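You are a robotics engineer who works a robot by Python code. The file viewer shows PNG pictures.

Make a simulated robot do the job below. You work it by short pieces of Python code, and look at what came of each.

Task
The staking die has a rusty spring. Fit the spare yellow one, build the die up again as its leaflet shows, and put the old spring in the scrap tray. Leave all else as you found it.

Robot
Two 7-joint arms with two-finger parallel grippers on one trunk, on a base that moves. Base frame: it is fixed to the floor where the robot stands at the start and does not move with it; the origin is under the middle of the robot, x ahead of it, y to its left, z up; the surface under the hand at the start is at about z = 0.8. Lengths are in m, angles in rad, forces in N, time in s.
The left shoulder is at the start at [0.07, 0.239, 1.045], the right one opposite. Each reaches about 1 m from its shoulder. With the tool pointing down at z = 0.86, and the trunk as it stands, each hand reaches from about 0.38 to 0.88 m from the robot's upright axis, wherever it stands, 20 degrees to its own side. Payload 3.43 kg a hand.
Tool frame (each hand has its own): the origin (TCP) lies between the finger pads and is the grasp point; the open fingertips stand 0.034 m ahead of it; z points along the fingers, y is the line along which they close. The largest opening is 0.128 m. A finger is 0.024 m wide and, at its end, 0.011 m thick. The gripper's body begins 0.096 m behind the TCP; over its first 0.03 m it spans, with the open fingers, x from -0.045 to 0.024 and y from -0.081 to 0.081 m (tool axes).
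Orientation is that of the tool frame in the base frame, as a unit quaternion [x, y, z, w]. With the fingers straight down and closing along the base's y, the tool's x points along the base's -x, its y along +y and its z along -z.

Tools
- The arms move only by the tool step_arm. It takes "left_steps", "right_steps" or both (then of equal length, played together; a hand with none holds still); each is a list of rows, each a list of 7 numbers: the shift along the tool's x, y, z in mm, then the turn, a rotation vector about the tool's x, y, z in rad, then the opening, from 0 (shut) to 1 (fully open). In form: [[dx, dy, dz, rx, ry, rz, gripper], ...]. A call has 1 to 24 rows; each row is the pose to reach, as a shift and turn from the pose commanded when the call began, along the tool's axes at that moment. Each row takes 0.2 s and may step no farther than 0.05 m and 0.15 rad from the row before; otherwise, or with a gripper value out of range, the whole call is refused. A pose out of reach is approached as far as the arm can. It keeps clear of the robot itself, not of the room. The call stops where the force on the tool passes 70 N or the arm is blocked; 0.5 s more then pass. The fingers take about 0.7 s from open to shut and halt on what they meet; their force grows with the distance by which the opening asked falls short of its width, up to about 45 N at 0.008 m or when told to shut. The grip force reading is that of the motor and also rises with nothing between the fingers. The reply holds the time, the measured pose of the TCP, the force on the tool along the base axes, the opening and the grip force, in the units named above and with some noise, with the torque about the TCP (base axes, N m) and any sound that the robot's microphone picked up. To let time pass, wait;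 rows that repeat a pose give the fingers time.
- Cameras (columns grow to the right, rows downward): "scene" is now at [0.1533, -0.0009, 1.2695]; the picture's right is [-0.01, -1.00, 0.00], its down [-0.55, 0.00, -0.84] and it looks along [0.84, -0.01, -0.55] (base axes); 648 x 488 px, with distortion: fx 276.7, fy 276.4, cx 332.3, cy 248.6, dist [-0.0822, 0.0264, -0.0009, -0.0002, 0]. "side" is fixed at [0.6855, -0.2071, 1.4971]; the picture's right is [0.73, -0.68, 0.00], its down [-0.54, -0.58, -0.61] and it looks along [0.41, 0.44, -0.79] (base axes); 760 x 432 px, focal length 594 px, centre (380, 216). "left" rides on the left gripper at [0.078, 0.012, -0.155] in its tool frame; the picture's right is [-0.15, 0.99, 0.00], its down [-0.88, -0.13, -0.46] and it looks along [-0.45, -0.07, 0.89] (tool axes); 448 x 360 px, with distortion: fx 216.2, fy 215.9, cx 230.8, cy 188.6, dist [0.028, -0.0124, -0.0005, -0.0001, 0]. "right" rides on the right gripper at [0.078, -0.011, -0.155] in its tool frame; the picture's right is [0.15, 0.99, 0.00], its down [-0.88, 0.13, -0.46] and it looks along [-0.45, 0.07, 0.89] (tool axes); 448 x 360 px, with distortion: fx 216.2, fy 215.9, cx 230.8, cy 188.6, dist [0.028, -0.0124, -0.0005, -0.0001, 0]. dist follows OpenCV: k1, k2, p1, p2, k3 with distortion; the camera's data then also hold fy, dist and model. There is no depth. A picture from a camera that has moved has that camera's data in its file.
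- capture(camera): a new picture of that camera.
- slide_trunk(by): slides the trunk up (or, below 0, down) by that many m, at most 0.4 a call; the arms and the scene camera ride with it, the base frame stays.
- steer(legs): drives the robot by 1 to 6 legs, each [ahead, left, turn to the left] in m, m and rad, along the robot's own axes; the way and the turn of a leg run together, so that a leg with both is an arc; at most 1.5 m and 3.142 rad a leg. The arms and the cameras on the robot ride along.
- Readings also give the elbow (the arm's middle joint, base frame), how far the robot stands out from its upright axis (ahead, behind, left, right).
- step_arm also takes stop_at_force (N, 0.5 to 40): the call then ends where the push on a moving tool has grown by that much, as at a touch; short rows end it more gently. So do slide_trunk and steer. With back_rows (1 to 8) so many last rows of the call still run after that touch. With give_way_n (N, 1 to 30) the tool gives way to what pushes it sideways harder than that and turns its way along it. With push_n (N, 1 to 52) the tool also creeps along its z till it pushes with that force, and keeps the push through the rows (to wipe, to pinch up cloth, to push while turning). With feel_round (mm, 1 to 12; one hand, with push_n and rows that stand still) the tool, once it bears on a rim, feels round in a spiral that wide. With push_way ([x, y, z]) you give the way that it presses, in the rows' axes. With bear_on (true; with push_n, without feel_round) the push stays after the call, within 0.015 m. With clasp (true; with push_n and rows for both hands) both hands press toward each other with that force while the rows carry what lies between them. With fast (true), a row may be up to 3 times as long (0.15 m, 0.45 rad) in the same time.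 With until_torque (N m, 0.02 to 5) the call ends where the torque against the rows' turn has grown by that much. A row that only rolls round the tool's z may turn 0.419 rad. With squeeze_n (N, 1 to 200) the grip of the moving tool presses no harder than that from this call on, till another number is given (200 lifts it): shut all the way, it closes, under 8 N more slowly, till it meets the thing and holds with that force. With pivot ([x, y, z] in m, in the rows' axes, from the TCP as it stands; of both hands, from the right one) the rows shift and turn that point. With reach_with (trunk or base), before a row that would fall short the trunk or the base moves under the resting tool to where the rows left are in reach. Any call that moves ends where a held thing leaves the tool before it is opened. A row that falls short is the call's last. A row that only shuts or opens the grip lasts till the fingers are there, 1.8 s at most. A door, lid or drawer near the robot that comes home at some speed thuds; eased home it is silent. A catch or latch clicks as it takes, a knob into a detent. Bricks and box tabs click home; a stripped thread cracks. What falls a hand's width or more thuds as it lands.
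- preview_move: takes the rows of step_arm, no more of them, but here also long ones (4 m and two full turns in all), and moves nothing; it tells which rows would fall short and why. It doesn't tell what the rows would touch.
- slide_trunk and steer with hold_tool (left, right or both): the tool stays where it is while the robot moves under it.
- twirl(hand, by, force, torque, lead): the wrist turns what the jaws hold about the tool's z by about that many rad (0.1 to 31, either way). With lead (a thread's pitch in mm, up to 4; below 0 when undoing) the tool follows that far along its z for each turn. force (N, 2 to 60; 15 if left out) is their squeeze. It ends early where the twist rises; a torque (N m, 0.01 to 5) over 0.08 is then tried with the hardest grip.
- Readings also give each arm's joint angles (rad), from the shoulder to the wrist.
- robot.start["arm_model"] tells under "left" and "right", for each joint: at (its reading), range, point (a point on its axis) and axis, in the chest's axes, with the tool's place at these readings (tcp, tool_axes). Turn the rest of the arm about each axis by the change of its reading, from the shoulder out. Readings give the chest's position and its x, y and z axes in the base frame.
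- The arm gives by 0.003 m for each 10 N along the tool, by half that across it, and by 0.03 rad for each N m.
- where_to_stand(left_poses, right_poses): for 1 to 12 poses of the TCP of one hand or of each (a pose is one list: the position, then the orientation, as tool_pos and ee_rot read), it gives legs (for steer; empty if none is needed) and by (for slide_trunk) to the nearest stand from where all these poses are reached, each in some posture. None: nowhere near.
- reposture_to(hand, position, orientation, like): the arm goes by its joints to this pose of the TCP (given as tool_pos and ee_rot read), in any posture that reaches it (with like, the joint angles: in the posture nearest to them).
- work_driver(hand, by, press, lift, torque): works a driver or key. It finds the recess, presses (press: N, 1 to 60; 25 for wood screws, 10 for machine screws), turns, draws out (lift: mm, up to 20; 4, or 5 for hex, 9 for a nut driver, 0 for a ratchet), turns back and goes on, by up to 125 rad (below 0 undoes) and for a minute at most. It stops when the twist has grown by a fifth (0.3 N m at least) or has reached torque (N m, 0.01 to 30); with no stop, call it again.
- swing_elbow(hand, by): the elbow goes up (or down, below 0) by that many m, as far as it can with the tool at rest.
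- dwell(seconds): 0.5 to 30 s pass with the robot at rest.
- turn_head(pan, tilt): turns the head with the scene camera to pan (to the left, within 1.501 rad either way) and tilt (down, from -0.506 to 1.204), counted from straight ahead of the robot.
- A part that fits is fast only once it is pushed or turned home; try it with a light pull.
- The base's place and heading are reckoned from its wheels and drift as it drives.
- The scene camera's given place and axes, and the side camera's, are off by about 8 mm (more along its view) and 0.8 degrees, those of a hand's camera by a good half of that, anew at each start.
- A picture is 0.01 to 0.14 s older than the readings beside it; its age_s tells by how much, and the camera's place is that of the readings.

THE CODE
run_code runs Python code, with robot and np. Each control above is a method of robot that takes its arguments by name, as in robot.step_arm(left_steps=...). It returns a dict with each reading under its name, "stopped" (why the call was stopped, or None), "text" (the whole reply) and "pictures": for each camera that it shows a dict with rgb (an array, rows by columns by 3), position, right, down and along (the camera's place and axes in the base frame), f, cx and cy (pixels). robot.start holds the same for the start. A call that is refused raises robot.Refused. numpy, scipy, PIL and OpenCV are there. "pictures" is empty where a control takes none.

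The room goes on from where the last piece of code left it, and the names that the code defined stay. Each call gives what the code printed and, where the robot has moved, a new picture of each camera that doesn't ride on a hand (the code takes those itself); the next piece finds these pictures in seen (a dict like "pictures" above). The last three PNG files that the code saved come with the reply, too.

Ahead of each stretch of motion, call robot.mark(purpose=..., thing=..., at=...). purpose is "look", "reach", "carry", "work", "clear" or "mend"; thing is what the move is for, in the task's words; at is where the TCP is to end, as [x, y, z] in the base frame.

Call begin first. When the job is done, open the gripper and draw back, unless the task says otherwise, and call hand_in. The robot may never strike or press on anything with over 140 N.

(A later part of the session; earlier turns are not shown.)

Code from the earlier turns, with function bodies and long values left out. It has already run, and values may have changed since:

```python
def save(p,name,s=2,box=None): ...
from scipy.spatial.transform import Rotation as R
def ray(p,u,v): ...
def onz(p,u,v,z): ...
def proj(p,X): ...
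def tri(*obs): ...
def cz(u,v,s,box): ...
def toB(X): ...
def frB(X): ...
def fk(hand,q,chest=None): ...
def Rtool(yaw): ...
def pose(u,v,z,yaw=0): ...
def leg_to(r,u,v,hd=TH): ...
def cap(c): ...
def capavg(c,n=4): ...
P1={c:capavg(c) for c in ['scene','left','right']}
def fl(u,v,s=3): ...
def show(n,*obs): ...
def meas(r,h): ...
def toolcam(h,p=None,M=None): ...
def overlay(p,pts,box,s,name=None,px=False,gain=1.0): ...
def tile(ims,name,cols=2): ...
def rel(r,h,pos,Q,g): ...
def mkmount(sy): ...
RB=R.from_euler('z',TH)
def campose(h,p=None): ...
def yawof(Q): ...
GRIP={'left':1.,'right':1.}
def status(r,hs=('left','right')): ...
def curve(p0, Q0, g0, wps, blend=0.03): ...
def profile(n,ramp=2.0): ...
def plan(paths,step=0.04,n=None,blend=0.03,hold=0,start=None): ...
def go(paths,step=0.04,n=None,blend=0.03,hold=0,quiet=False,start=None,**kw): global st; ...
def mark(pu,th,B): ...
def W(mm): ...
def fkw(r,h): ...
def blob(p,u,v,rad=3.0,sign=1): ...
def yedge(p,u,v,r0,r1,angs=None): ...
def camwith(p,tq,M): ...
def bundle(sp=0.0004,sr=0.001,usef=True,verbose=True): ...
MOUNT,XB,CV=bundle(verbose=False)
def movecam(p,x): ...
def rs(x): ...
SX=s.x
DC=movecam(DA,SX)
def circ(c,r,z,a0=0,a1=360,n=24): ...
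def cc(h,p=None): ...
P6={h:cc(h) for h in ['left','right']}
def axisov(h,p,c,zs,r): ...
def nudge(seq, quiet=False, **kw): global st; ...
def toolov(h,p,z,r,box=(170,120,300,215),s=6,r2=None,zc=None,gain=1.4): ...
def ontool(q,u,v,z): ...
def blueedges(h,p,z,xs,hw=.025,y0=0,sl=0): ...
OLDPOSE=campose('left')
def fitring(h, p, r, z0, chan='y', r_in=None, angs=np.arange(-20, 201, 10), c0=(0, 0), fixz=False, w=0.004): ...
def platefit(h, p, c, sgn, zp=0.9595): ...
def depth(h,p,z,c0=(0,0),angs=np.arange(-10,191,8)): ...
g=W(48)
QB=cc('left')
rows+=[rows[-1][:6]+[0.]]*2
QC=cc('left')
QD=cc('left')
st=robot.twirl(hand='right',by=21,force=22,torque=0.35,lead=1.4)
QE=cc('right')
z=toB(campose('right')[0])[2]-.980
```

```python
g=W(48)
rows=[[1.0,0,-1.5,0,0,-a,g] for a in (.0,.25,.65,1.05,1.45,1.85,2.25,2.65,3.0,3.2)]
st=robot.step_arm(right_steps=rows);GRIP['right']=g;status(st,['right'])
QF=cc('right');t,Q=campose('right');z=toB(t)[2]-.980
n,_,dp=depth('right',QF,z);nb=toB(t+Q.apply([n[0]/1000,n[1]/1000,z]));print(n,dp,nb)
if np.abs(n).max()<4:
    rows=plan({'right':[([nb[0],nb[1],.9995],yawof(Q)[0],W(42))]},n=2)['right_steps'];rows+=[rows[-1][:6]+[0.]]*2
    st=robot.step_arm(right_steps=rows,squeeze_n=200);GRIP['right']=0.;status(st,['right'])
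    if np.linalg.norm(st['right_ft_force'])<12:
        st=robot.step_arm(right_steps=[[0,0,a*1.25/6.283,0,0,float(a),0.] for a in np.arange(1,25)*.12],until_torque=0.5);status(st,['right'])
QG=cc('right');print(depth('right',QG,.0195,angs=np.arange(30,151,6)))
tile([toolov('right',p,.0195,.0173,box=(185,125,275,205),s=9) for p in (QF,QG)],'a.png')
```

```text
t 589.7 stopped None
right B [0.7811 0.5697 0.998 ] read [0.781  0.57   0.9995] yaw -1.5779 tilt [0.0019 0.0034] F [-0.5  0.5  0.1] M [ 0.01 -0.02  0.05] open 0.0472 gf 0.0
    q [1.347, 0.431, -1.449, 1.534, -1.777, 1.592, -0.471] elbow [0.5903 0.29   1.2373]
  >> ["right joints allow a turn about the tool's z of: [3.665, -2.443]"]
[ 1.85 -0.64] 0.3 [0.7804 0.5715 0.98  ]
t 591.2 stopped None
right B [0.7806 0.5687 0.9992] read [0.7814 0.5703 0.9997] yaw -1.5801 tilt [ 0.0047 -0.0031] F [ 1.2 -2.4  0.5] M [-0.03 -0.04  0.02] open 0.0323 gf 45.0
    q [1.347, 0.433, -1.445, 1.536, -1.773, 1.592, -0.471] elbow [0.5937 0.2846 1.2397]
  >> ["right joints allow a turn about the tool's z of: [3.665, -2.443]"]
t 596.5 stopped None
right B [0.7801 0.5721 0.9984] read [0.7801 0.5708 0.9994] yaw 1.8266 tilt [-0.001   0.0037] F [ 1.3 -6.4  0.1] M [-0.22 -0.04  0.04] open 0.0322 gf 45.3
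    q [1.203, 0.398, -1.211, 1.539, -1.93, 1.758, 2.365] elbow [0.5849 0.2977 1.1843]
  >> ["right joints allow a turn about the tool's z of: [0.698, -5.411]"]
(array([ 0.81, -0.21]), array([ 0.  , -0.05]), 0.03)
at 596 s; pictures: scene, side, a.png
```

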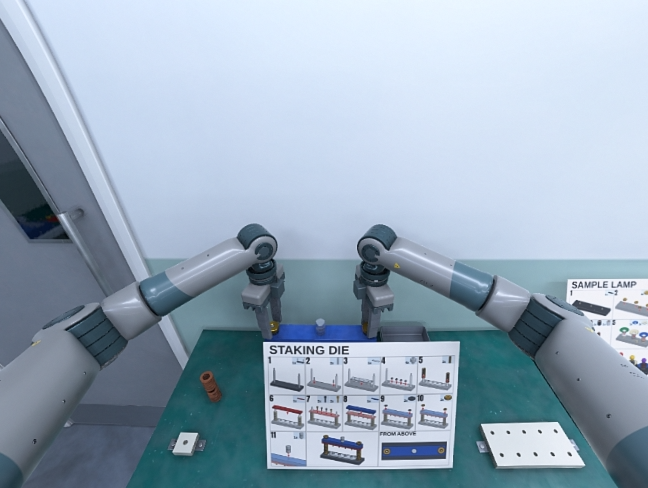

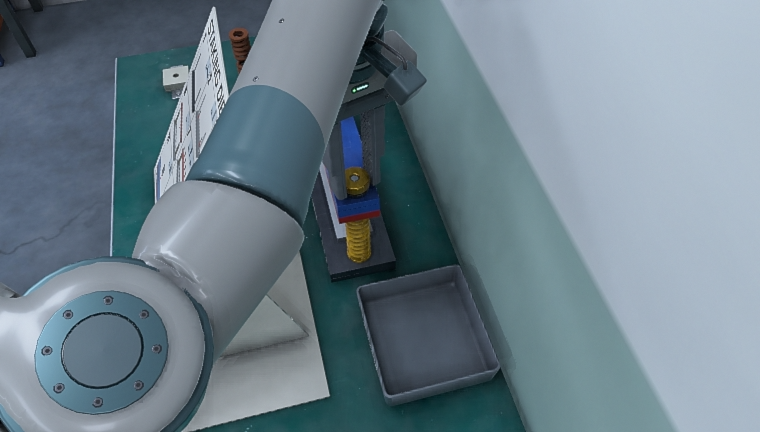

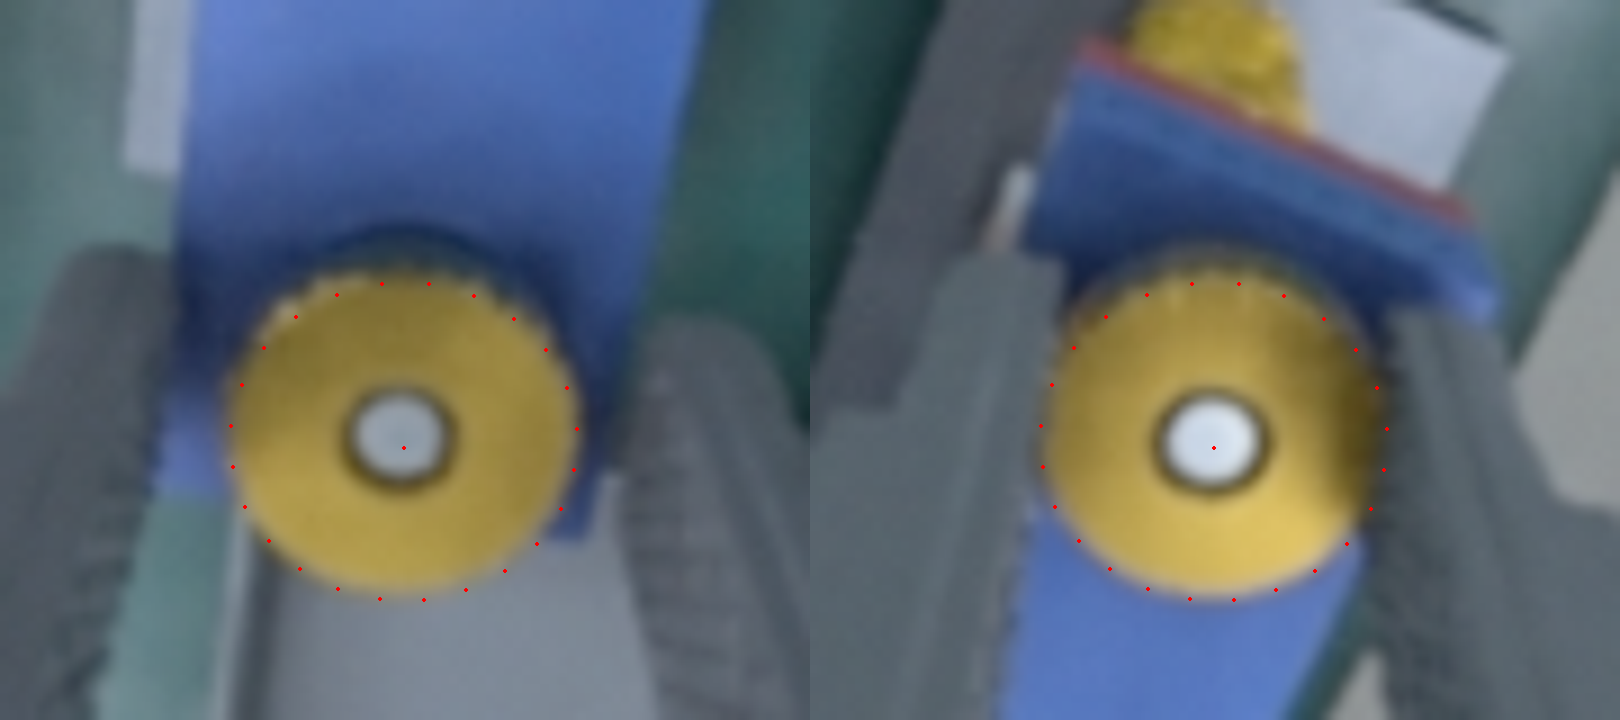

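```python
def stroke_right():
    global st,QF,QG
    g=W(46)
    rows=[[0,0,0,0,0,0,g]]+[[0,0,0,0,0,-a,g] for a in (.25,.65,1.05,1.45,1.85,2.25,2.65,3.05,3.4,3.6)]
    st=robot.step_arm(right_steps=rows);GRIP['right']=g;status(st,['right'])
    QF=cc('right');t,Q=campose('right');z=toB(t)[2]-.9795
    n,_,dp=depth('right',QF,z);nb=toB(t+Q.apply([n[0]/1000,n[1]/1000,z]));print(n,dp,nb)
    if np.abs(n).max()<4:
        rows=plan({'right':[([nb[0],nb[1],.999],yawof(Q)[0],W(40))]},n=1)['right_steps'];rows+=[rows[-1][:6]+[0.]]*2
        st=robot.step_arm(right_steps=rows,squeeze_n=200);GRIP['right']=0.;status(st,['right'])
        if np.linalg.norm(st['right_ft_force'])<12:
            st=robot.step_arm(right_steps=[[0,0,a*1.25/6.283,0,0,float(a),0.] for a in np.arange(1,25)*.14],until_torque=0.5);status(st,['right'])
    QG=cc('right');print(depth('right',QG,.0195,angs=np.arange(30,151,6)))
    tile([toolov('right',p,.0195,.0173,box=(185,125,275,205),s=9) for p in (QF,QG)],'a.png')
stroke_right()
```

```text
t 600.5 stopped None
right B [0.7809 0.5728 1.0012] read [0.7797 0.5727 1.0007] yaw -0.8624 tilt [ 0.0057 -0.003 ] F [-0.4  0.9  0.4] M [-0.02 -0.03 -0.01] open 0.046 gf 0.1
    q [1.379, 0.429, -1.494, 1.534, -1.744, 1.56, -1.176] elbow [0.5944 0.2882 1.249 ]
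  >> ["right joints allow a turn about the tool's z of: [4.363, -1.745]"]
[-1.96 -1.52] 0.6 [0.7809 0.5704 0.9795]
t 601.4 stopped None
right B [0.7805 0.5713 0.9991] read [0.7791 0.5712 0.9971] yaw -0.8628 tilt [0.0011 0.0004] F [-0.   2.4  4.3] M [-0.02  0.26  0.02] open 0.0321 gf 44.6
    q [1.377, 0.435, -1.494, 1.541, -1.751, 1.557, -1.175] elbow [0.5962 0.2861 1.2485]
  >> ["right joints allow a turn about the tool's z of: [4.363, -1.745]"]
t 604.9 stopped stopped in row 14 (right hand): the torque grew by the amount asked; the commanded pose is now the measured one
right B [0.7813 0.5715 0.9994] read [0.7812 0.5715 0.9989] yaw -2.6125 tilt [-0.0082 -0.0014] F [0.7 1.4 0.6] M [ 0.05 -0.01 -0.4 ] open 0.0321 gf 44.7
    q [1.302, 0.428, -1.377, 1.543, -1.827, 1.632, 0.557] elbow [0.5871 0.2862 1.2224]
  >> ["right joints allow a turn about the tool's z of: [2.618, -3.491]", 'stopped in row 14 (right hand): the torque grew by the amount asked; the commanded pose is now the measured one']
(array([-0.21, -0.27]), array([ 0.08, -0.04]), 0.19)
at 605 s; pictures: scene, side, a.png
```

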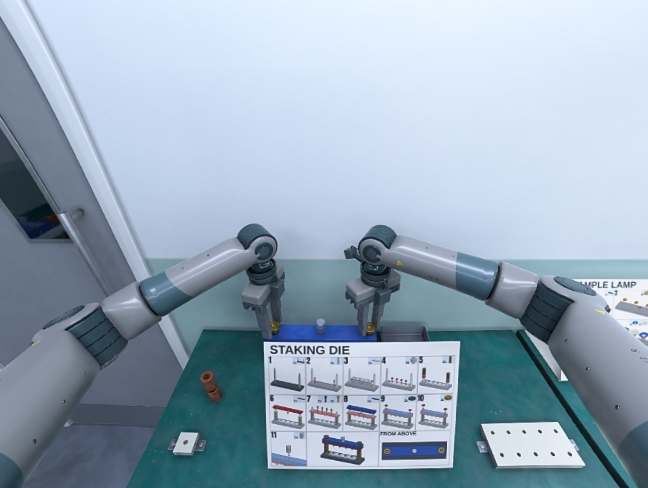

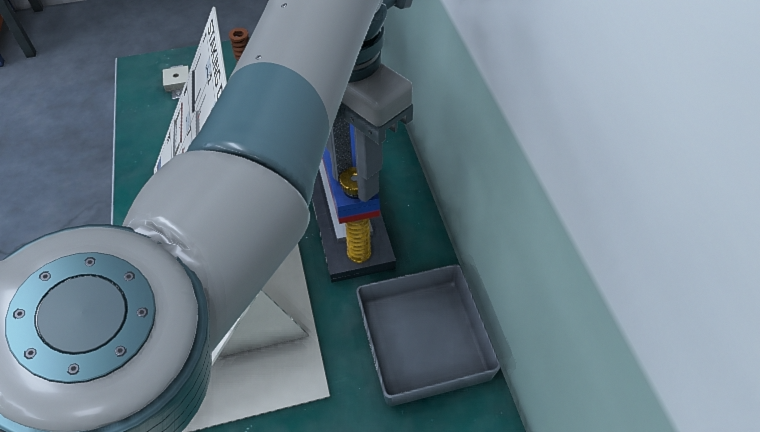

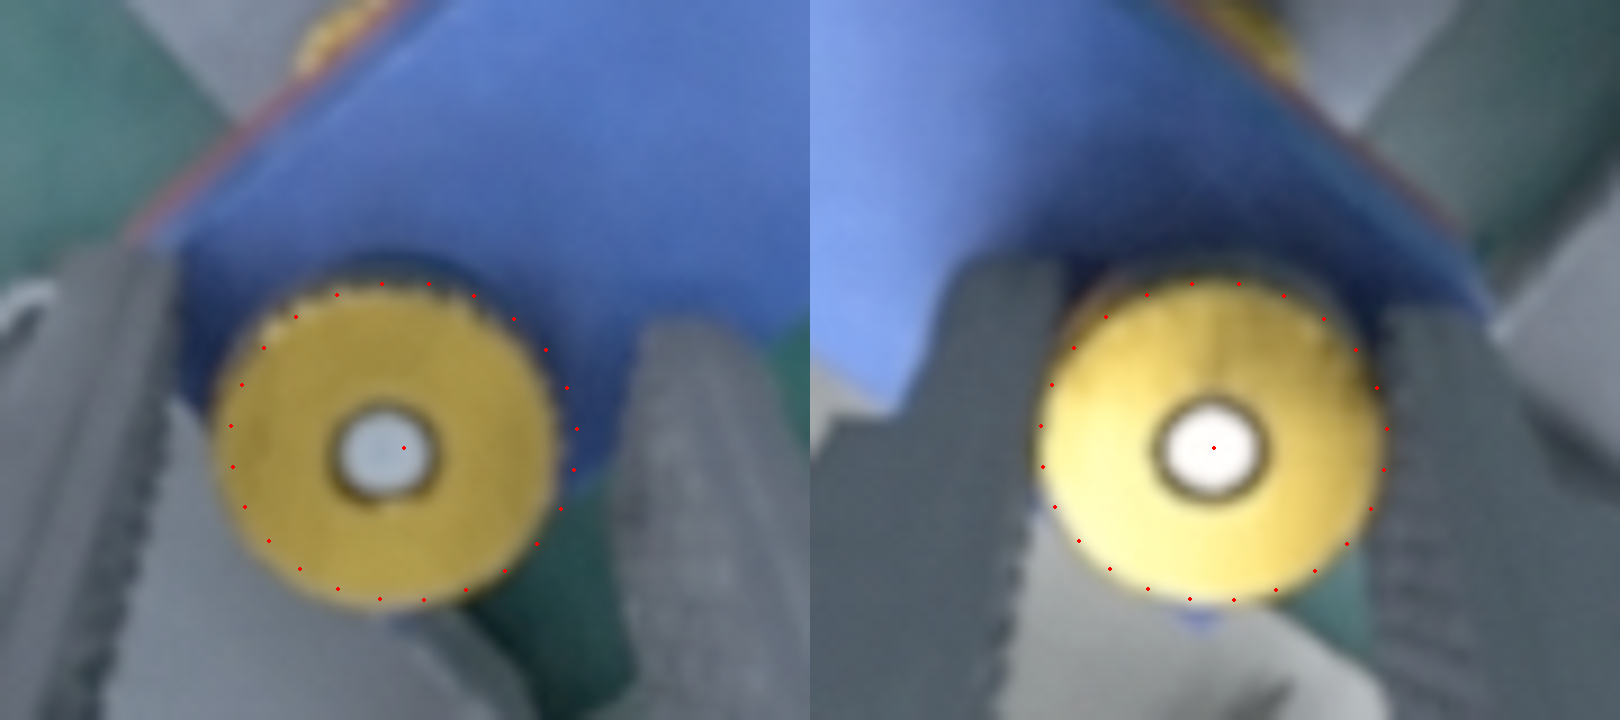

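```python
mark('work','both nuts of the die (snug up)',[.7845,.8275,1.0])
rl=[[0,0,0,0,0,0,0.]]*2+[[0,0,0,0,0,a,0.] for a in (.015,.03,.045,.045,.045)]
rr=[[0,0,0,0,0,0,0.]]*2+[[0,0,0,0,0,a,0.] for a in (.02,.04,.06,.06,.06)]
st=robot.step_arm(left_steps=rl,right_steps=rr,squeeze_n=200);GRIP.update(left=0.,right=0.);status(st)
```

```text
t 606.7 stopped None
left B [0.7849 0.829  0.9988] read [0.7861 0.8295 0.9993] yaw -1.8744 tilt [0.0068 0.0013] F [-1.9 -0.   0.3] M [0.05 0.01 0.69] open 0.0321 gf 44.7
    q [1.18, 0.475, -1.166, 1.545, 1.215, -1.766, -0.911] elbow [0.5652 1.0835 1.1866]
right B [0.7817 0.5708 0.9986] read [0.7815 0.5715 0.9989] yaw -2.6430 tilt [-0.0044 -0.0008] F [ 0.1 -1.  -3.1] M [0.08 0.04 0.52] open 0.0321 gf 45.1
    q [1.302, 0.426, -1.375, 1.538, -1.826, 1.637, 0.585] elbow [0.5906 0.2908 1.225 ]
  >> ["left joints allow a turn about the tool's z of: [2.094, -4.014]", "right joints allow a turn about the tool's z of: [2.618, -3.491]"]
at 607 s; pictures: scene, side
```

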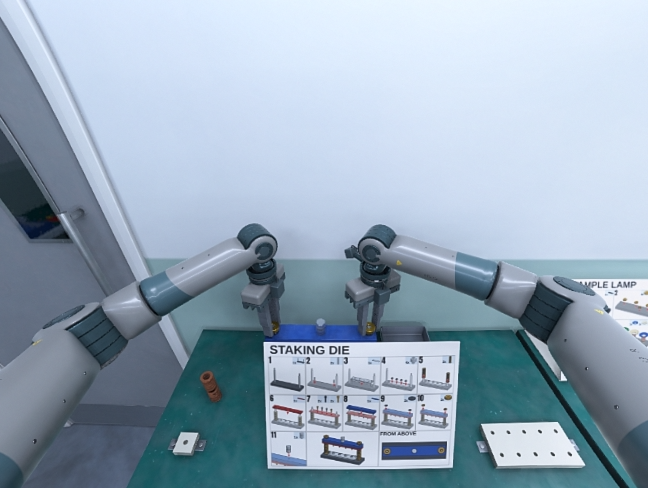

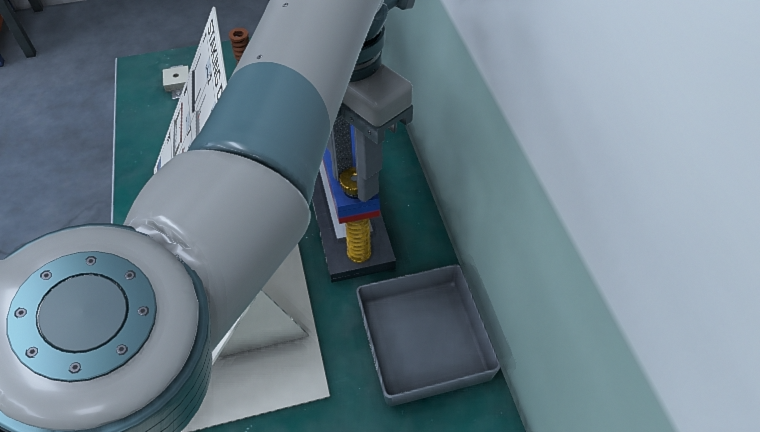

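```python
mark('clear','both nuts of the die',[.785,.828,1.05])
nudge({'left':[([0,0,0],0,W(50))],'right':[([0,0,0],0,W(50))]},quiet=True)
ob=toB(OLDPOSE[0]);print(ob)
a=toB(campose('left')[0]);b_=toB(campose('right')[0])
mark('reach','rusty spring',[ob[0],ob[1],.913])
go({'left':[([a[0],a[1],1.045],-1.8,W(52)),([.77,.90,1.045],-1.6),([ob[0],ob[1],1.01],-1.57,W(54)),([ob[0],ob[1],.95],-1.57)],'right':[([b_[0],b_[1],1.05],-2.6,W(54)),([.77,.62,1.20],-1.57,W(56))]},step=.04,blend=.02)
QH={h:cc(h) for h in ['left','right']};sH=movecam(cap('side'),SX)
z=toB(campose('left')[0])[2]-.904
OS=fitring('left',QH['left'],.0085,z,chan='-g',angs=np.arange(0,360,15),fixz=True,w=.006);print(OS)
tile([toolov('left',QH['left'],z,.016,box=(160,90,300,230)),overlay(QH['right'],None,(0,0,448,300),2,gain=1.2)],'a.png')
```

```text
[0.6818 0.9901 0.9032]
t 610.3 stopped None
left B [0.6827 0.9916 0.9475] read [0.6839 0.9923 0.9478] yaw -1.5708 tilt [-0.0015 -0.0012] F [-0.4  0.3 -0.1] M [ 0.01 -0.   -0.01] open 0.0536 gf 0.1
    q [1.005, 0.911, -1.164, 1.888, 1.229, -1.62, -0.675] elbow [0.4438 1.2328 1.1816]
right B [0.7726 0.6204 1.1975] read [0.7709 0.6224 1.1977] yaw -1.5728 tilt [-0.0016  0.0005] F [-1.1 -0.1  0.1] M [ 0.01 -0.02 -0.02] open 0.0563 gf 0.1
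    q [1.684, 0.337, -1.438, 1.503, -1.48, 1.744, -0.384] elbow [0.6102 0.3266 1.3736]
  >> ["left joints allow a turn about the tool's z of: [2.269, -3.84]", "right joints allow a turn about the tool's z of: [3.316, -2.618]"]
(array([ 0.05, -1.58, 43.48]), 0.2)
at 610 s; pictures: scene, side, a.png
```

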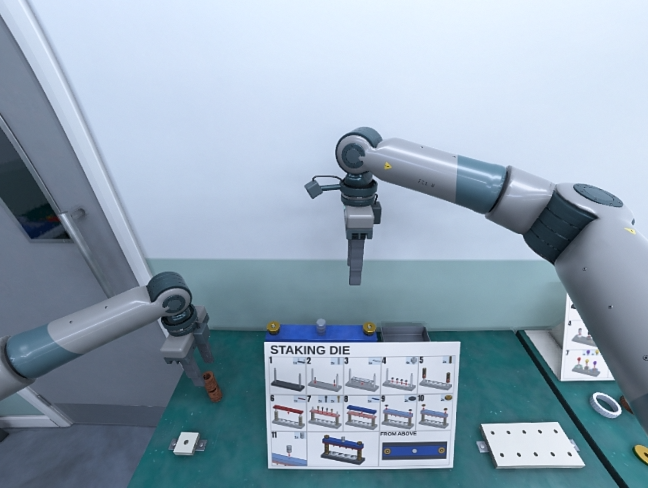

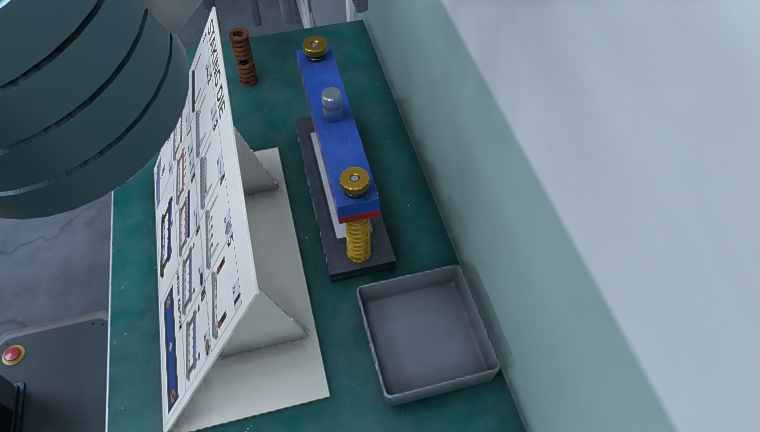

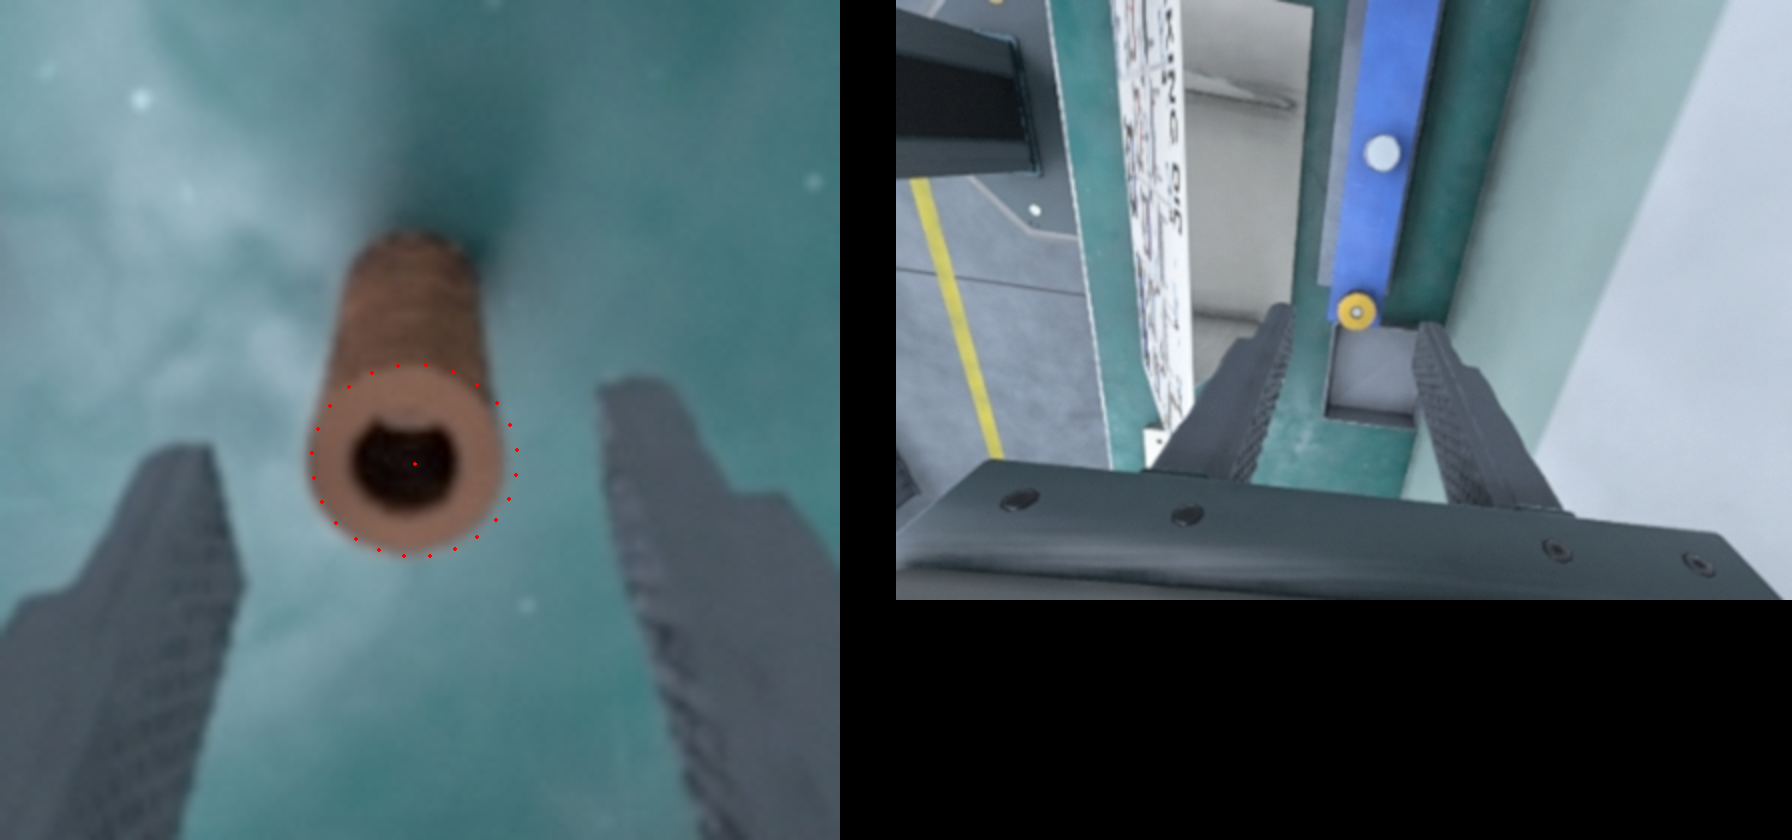

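```python
t=toB(campose('left')[0]);tg=[t[0]-.0016,t[1],.908]
rows=plan({'left':[(tg,-1.57,W(42))]},n=4)['left_steps'];rows+=[rows[-1][:6]+[0.]]*2
st=robot.step_arm(left_steps=rows,squeeze_n=35);GRIP['left']=0.;status(st,['left'])
def pitchL(a): return RB*R.from_euler('x',-a)*RB.inv()*Rtool(-np.pi/2)
w1=[([tg[0],tg[1],.935],pitchL(.05),0),([.678,.99,.955],pitchL(1.0),0)]
pv=robot.preview_move(**plan({'left':w1+[([.72,.95,1.10],pitchL(np.pi/2),0),([.772,.72,1.135],pitchL(np.pi/2),0)]},step=.047));print(pv['text'])
if .027<st['left_opening']<.035 and 'every row is in reach' in pv['text']:
    mark('carry','rusty spring (to the right hand, for the scrap tray)',[.772,.72,1.135])
    go({'left':w1},step=.044,blend=.015)
    QI=cc('left')
    pts=[frB([.783,v,z]) for v in (.76,.72,.68,.64) for z in (.927,.907)]
    print(proj(QI,pts).round(0).tolist())
    im=overlay(QI,None,(200,110,340,230),9,gain=1.3).rotate(180);im.save('a.png')
```

```text
t 613.6 stopped None
left B [0.6805 0.9901 0.9084] read [0.6796 0.9919 0.9082] yaw -1.5718 tilt [-0.0005  0.0032] F [0.1 0.7 0.6] M [ 0.02 -0.02  0.01] open 0.0301 gf 33.3
    q [0.946, 0.901, -1.183, 1.857, 1.176, -1.555, -0.689] elbow [0.4375 1.2309 1.1636]
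  >> ["left joints allow a turn about the tool's z of: [2.269, -4.014]"]
every row is in reach
t 616.7 stopped None
left B [0.6779 0.9905 0.9577] read [0.6773 0.9922 0.9559] yaw -1.5767 tilt [-0.005   0.8391] F [ 0.3 -0.2 -2.7] M [ 0.08  0.01 -0.01] open 0.03 gf 33.3
    q [0.618, 1.045, -0.817, 1.543, 2.152, -1.204, -1.496] elbow [0.348  1.2743 1.141 ]
  >> ["left joints allow a turn about the tool's z of: [1.571, -4.887]"]
[[295.0, 175.0], [294.0, 165.0], [291.0, 179.0], [289.0, 169.0], [287.0, 181.0], [286.0, 172.0], [284.0, 183.0], [283.0, 175.0]]
at 617 s; pictures: scene, side, a.png
```

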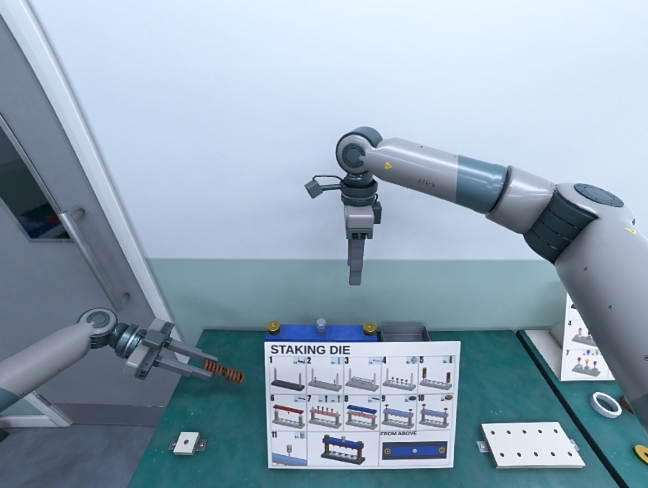

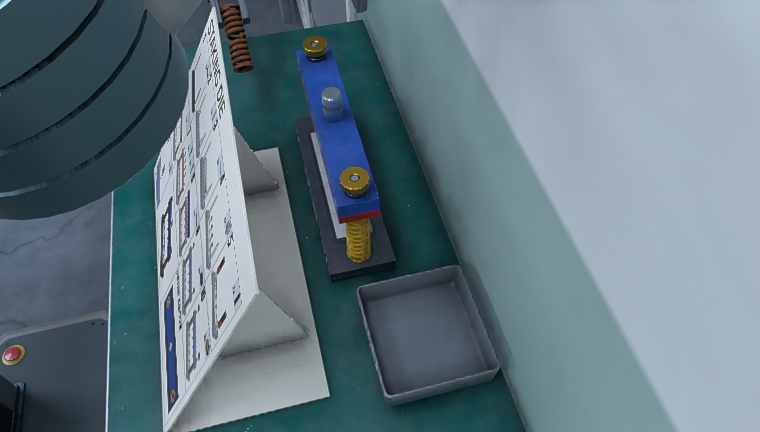

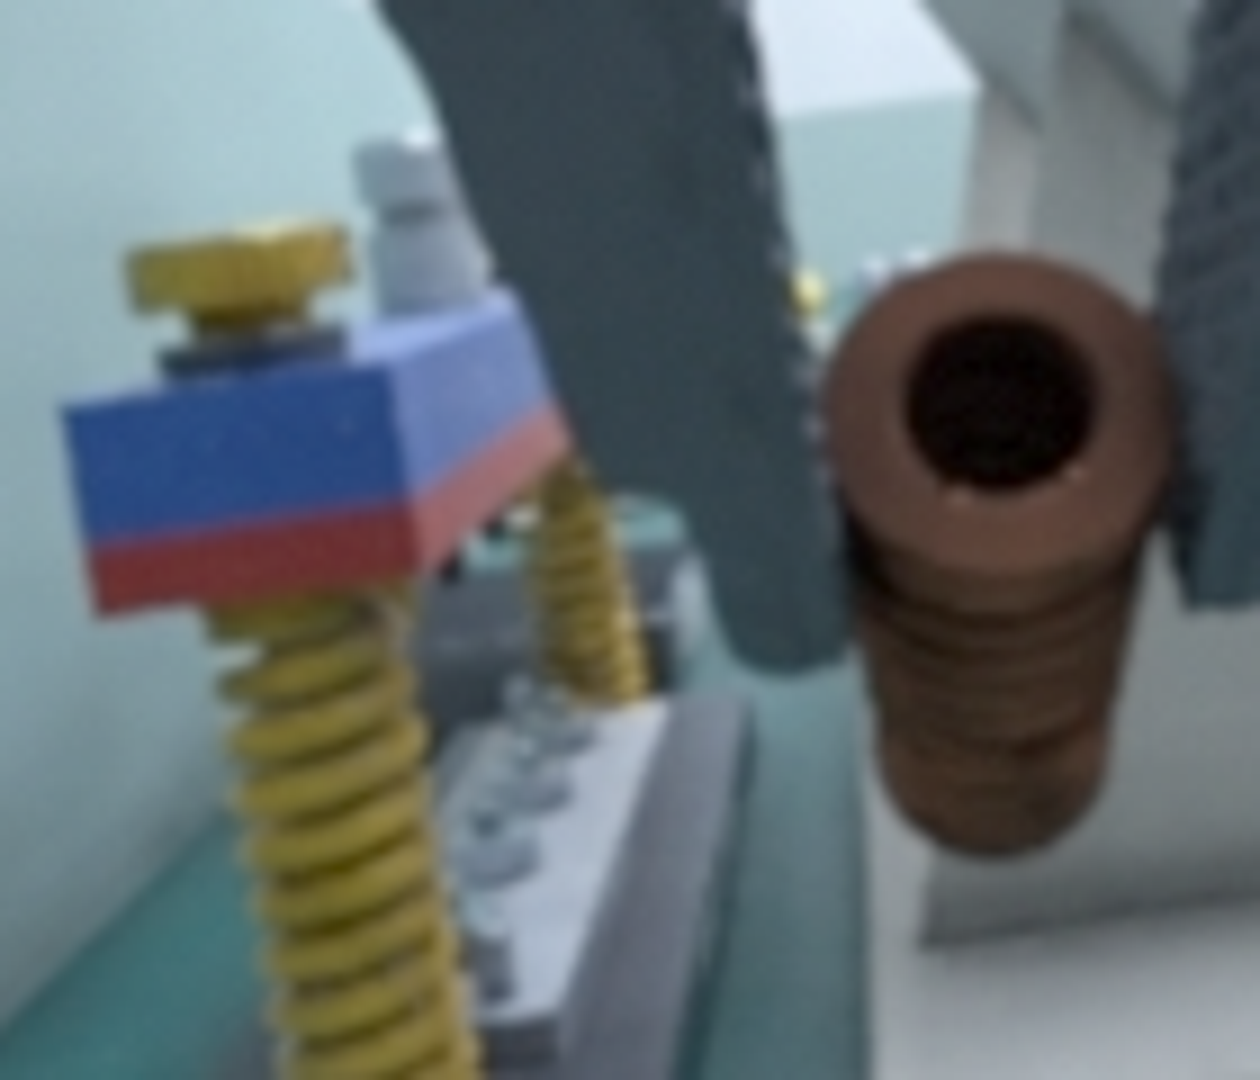

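```python
im1=overlay(QI,None,(270,155,305,185),24,gain=1.7).rotate(180)
im2=overlay(P1['scene'],None,(285,252,326,292),18,gain=.8)
HO=np.array([.772,.70,1.13])
go({'left':[([.70,.985,1.08],pitchL(1.45),0),([.765,.90,1.135],pitchL(np.pi/2),0),(HO,pitchL(np.pi/2),0)]},step=.044,blend=.03)
QJ=cc('right');t,Q=campose('left');tr_,Qr=campose('right')
ends=[t+Q.apply([0,0,z]) for z in (.004,.108)]
print('spring ends',toB(ends),'in right tool',Qr.inv().apply(np.array(ends)-tr_))
pts=[t+Q.apply([0,y,z]) for z in np.linspace(.004,.108,6) for y in (-.0155,.0155)]
tile([im1,im2,overlay(QJ,pts,(150,50,310,220),4.5,gain=1.3),overlay(cap('scene'),None,(260,220,400,340),6,gain=1.2)],'a.png')
```

```text
t 619.8 stopped None
left B [0.7739 0.6995 1.1274] read [0.7748 0.6995 1.1256] yaw 0.3928 tilt [-0.0015  1.    ] F [-0.5 -0.3 -1.8] M [ 0.15 -0.    0.01] open 0.03 gf 33.2
    q [0.829, 0.553, -0.845, 1.513, 2.358, -0.922, -1.328] elbow [0.4887 1.1182 1.0859]
  >> ["left joints allow a turn about the tool's z of: [1.92, -4.538]"]
spring ends [[0.7739 0.6955 1.1274]
 [0.7741 0.5915 1.1277]] in right tool [[ 0.0756  0.0029  0.0693]
 [-0.0284  0.0034  0.0691]]
at 620 s; pictures: scene, side, a.png
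```

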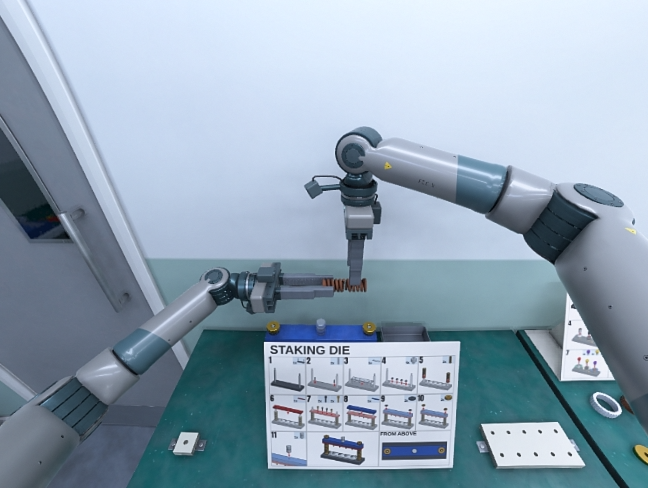

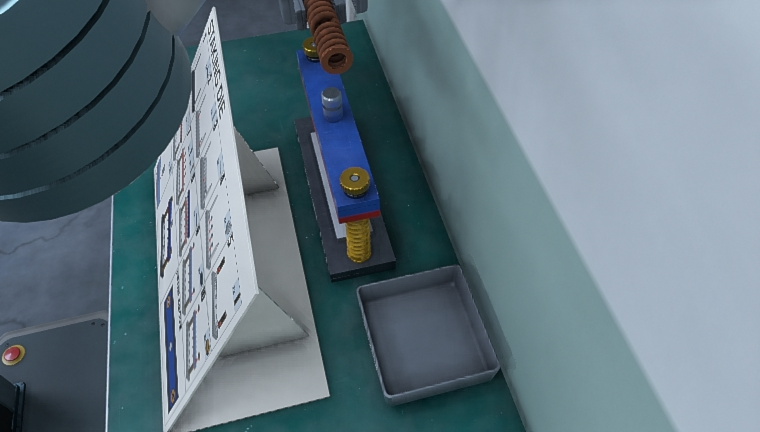

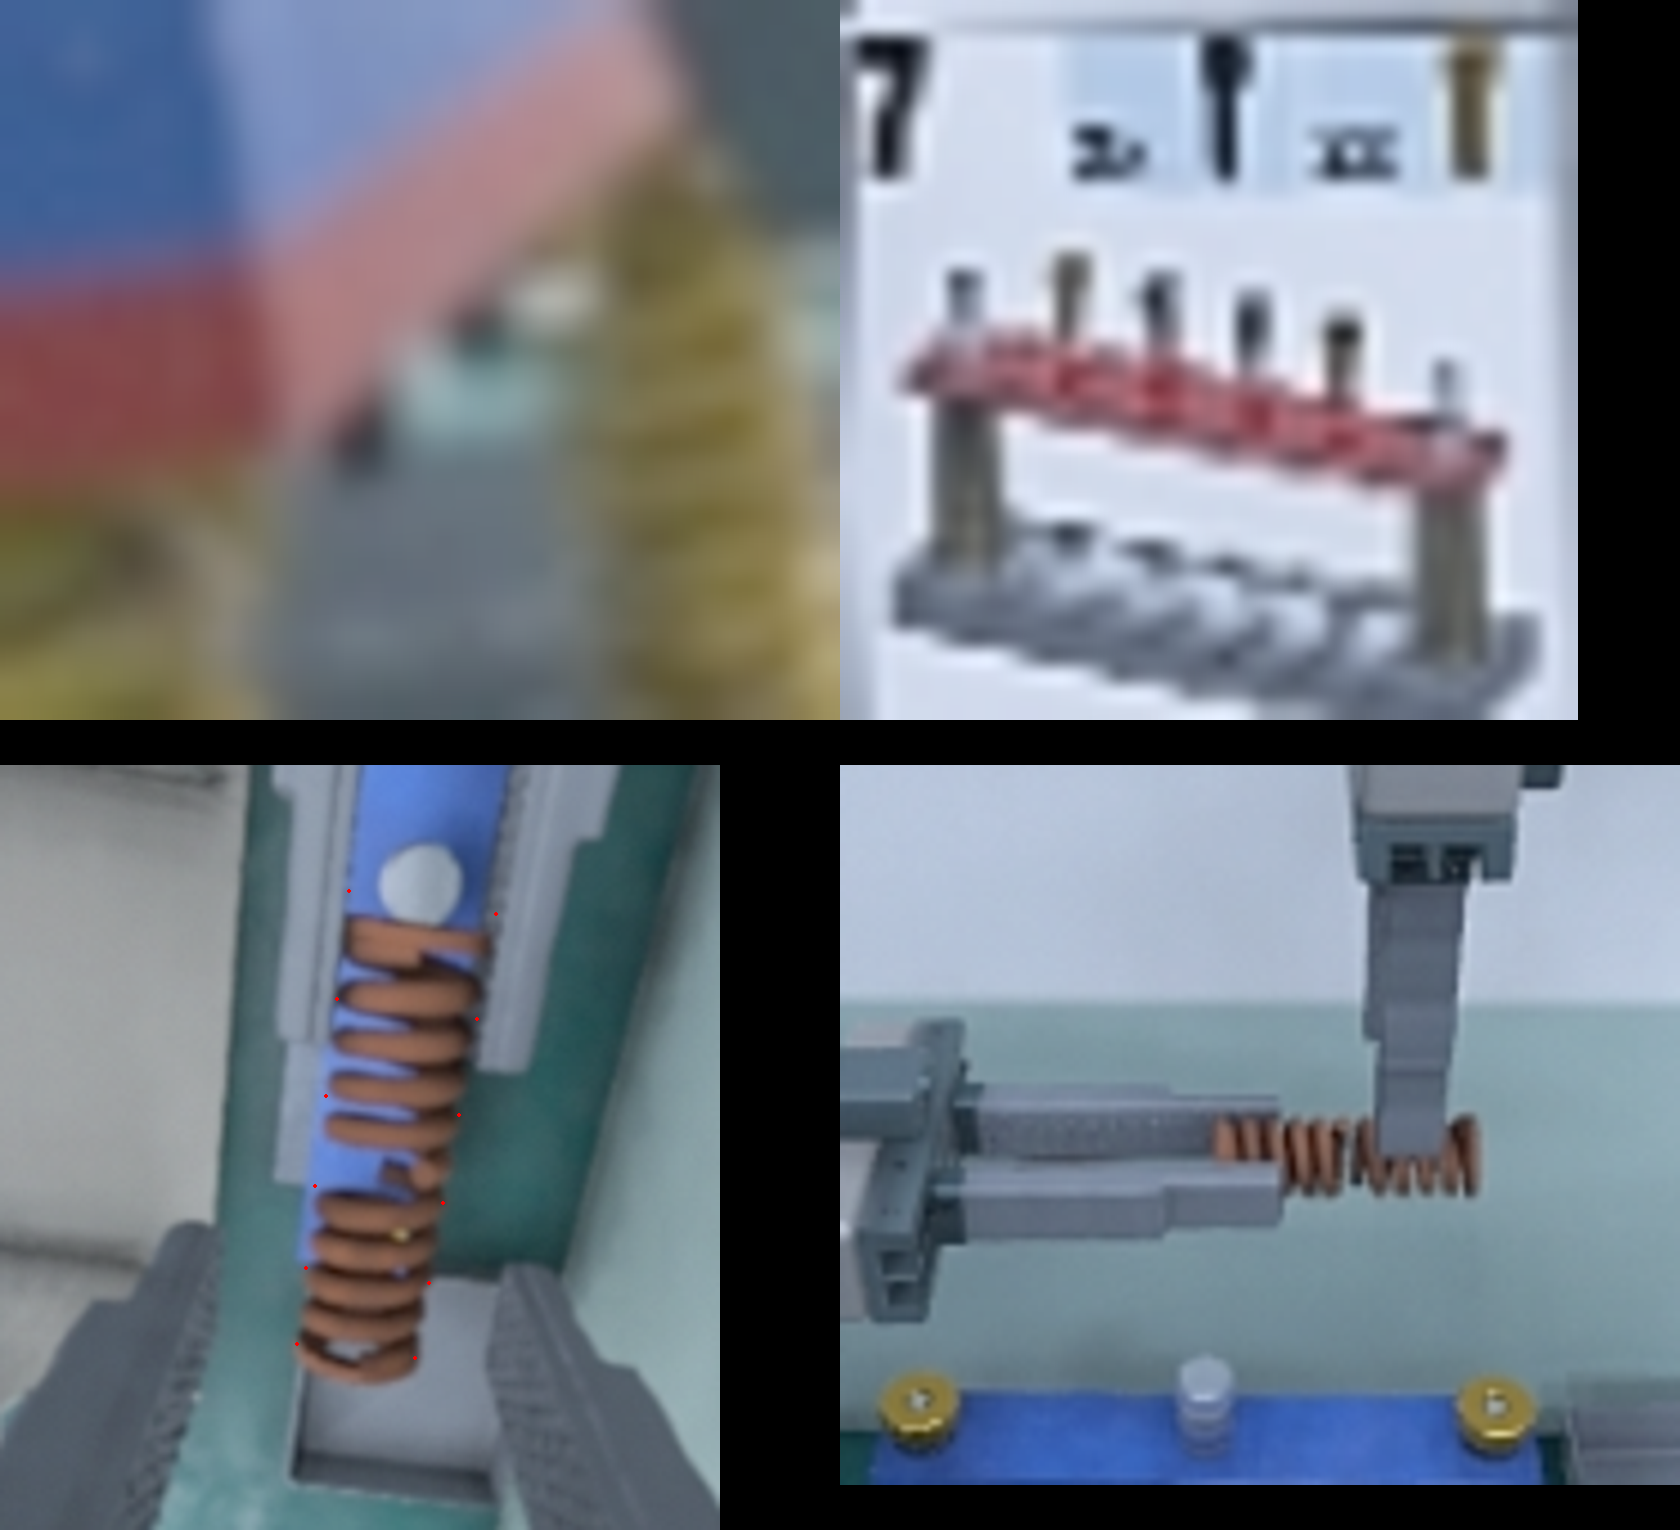

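```python
R4c=CV['R4']
FLc=show('trayFL',(R4c,*fl(748,697)),(DC,357.5,288));FRc=show('trayFR',(R4c,*fl(941,622)),(DC,388,397),(CV['L4'],*fl(1134,367)))
print('BL',toB(onz(DC,459,266,FLc[2])),'BR',toB(onz(DC,499,370,FLc[2])))
mark('reach','rusty spring (from the left hand)',[.774,.640,1.146])
nudge({'right':[([3*k,19*k,-51*m],0,g) for k,m,g in [(.3,.08,W(54)),(.75,.3,W(52)),(1,.6,W(50)),(1,.87,W(46)),(1,1,W(42)),(1,1,0),(1,1,0)]]},squeeze_n=22)
print(toB(st['left_ft_force']))
QK=cc('right')
tile([overlay(QK,None,(150,70,310,240),4.5,gain=1.3),overlay(cap('scene'),None,(260,220,400,340),6,gain=1.2)],'a.png')
```

```text
trayFL [0.7633 0.5056 0.8434] [0.0005, 0.0005]
trayFR [0.764  0.3607 0.841 ] [0.0009, 0.0006, 0.0007]
BL [0.8993 0.5034 0.8434] BR [0.897  0.3571 0.8434]
t 622.7 stopped None
right B [0.7735 0.6385 1.1474] read [0.774  0.6393 1.1479] yaw -1.5708 tilt [-0.0007  0.0002] F [-0.7  1.  -1. ] M [-0.01 -0.02  0.08] open 0.0303 gf 22.9
    q [1.62, 0.304, -1.473, 1.497, -1.538, 1.684, -0.368] elbow [0.6181 0.3391 1.3459]
  >> ["right joints allow a turn about the tool's z of: [3.316, -2.618]"]
[ 1.3207 -0.7653 -0.8   ]
at 623 s; pictures: scene, side, a.png
```

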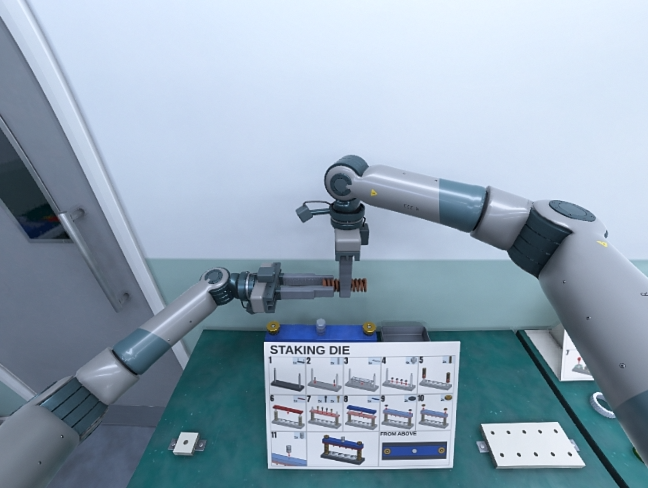

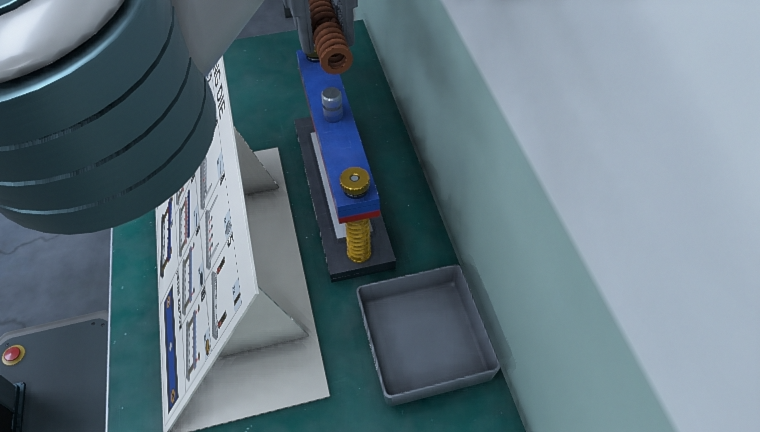

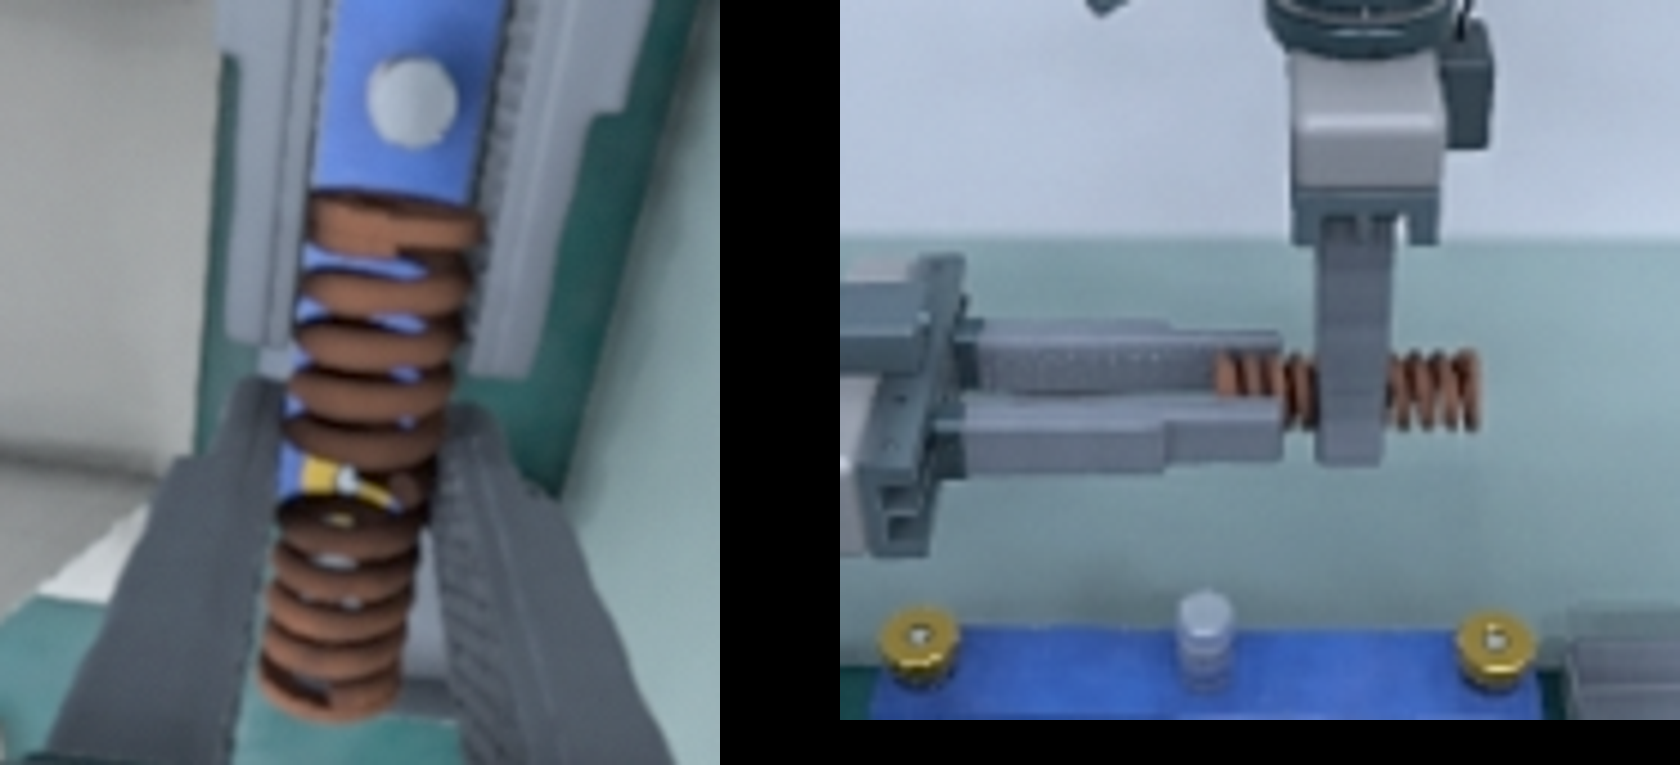

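```python
nudge({'left':[([0,0,0],0,W(58))]},quiet=True)
TR=np.array([.833,.425])
mark('carry','rusty spring (into the scrap tray)',[*TR,.84])
a=toB(campose('left')[0]);b_=toB(campose('right')[0])
go({'left':[([a[0],.86,1.14],None,W(64)),([.70,.95,1.16],pitchL(1.2),W(80))],'right':[([b_[0]+.003,.56,1.145],-1.5,0),([.825,.44,1.08],-.5),([*TR,1.0],-.2),([*TR,.915],-.2)]},step=.04,blend=.025)
QL=cc('right');sL=movecam(cap('side'),SX)
def armclear(r,h):
    _,_,pts=fkw(r,h);pts=toB(pts);E=np.array([[.662,v,1.068] for v in np.linspace(.39,.814,40)])
    seg=lambda a,b:min(np.linalg.norm(E-(a+(b-a)*s),axis=1).min() for s in np.linspace(0,1,40))
    return round(seg(pts[3],pts[5]),3),round(seg(pts[1],pts[3]),3)
print('axis distance to leaflet top',armclear(st,'right'))
t,Q=campose('right')
pts=[t+Q.apply([x,y,.018])-[0,0,toB(t)[2]-.84] for x in (-.049,.055) for y in (-.016,.016)]
overlay(QL,pts,(100,40,360,270),4,'a.png',gain=1.3)
```

```text
t 627.6 stopped None
left B [0.699  0.9505 1.1601] read [0.6999 0.9519 1.1605] yaw -1.5542 tilt [0.0021 0.9319] F [-0.8 -0.3  0.3] M [0.01 0.   0.  ] open 0.0795 gf 0.0
    q [0.869, 1.082, -0.771, 1.672, 2.381, -1.246, -1.227] elbow [0.377  1.2836 1.1959]
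right B [0.8343 0.4257 0.914 ] read [0.8326 0.4262 0.9135] yaw -0.2010 tilt [-0.0021 -0.0039] F [ 0.2 -0.4  0.2] M [ 0.03  0.01 -0.02] open 0.0303 gf 21.6
    q [1.306, 0.583, -1.564, 1.297, -1.749, 1.37, -2.208] elbow [0.5624 0.2262 1.223 ]
  >> ["left joints allow a turn about the tool's z of: [2.094, -4.538]", "right joints allow a turn about the tool's z of: [5.236, -0.698]"]
axis distance to leaflet top (np.float64(0.137), np.float64(0.245))
at 628 s; pictures: scene, side, a.png
```

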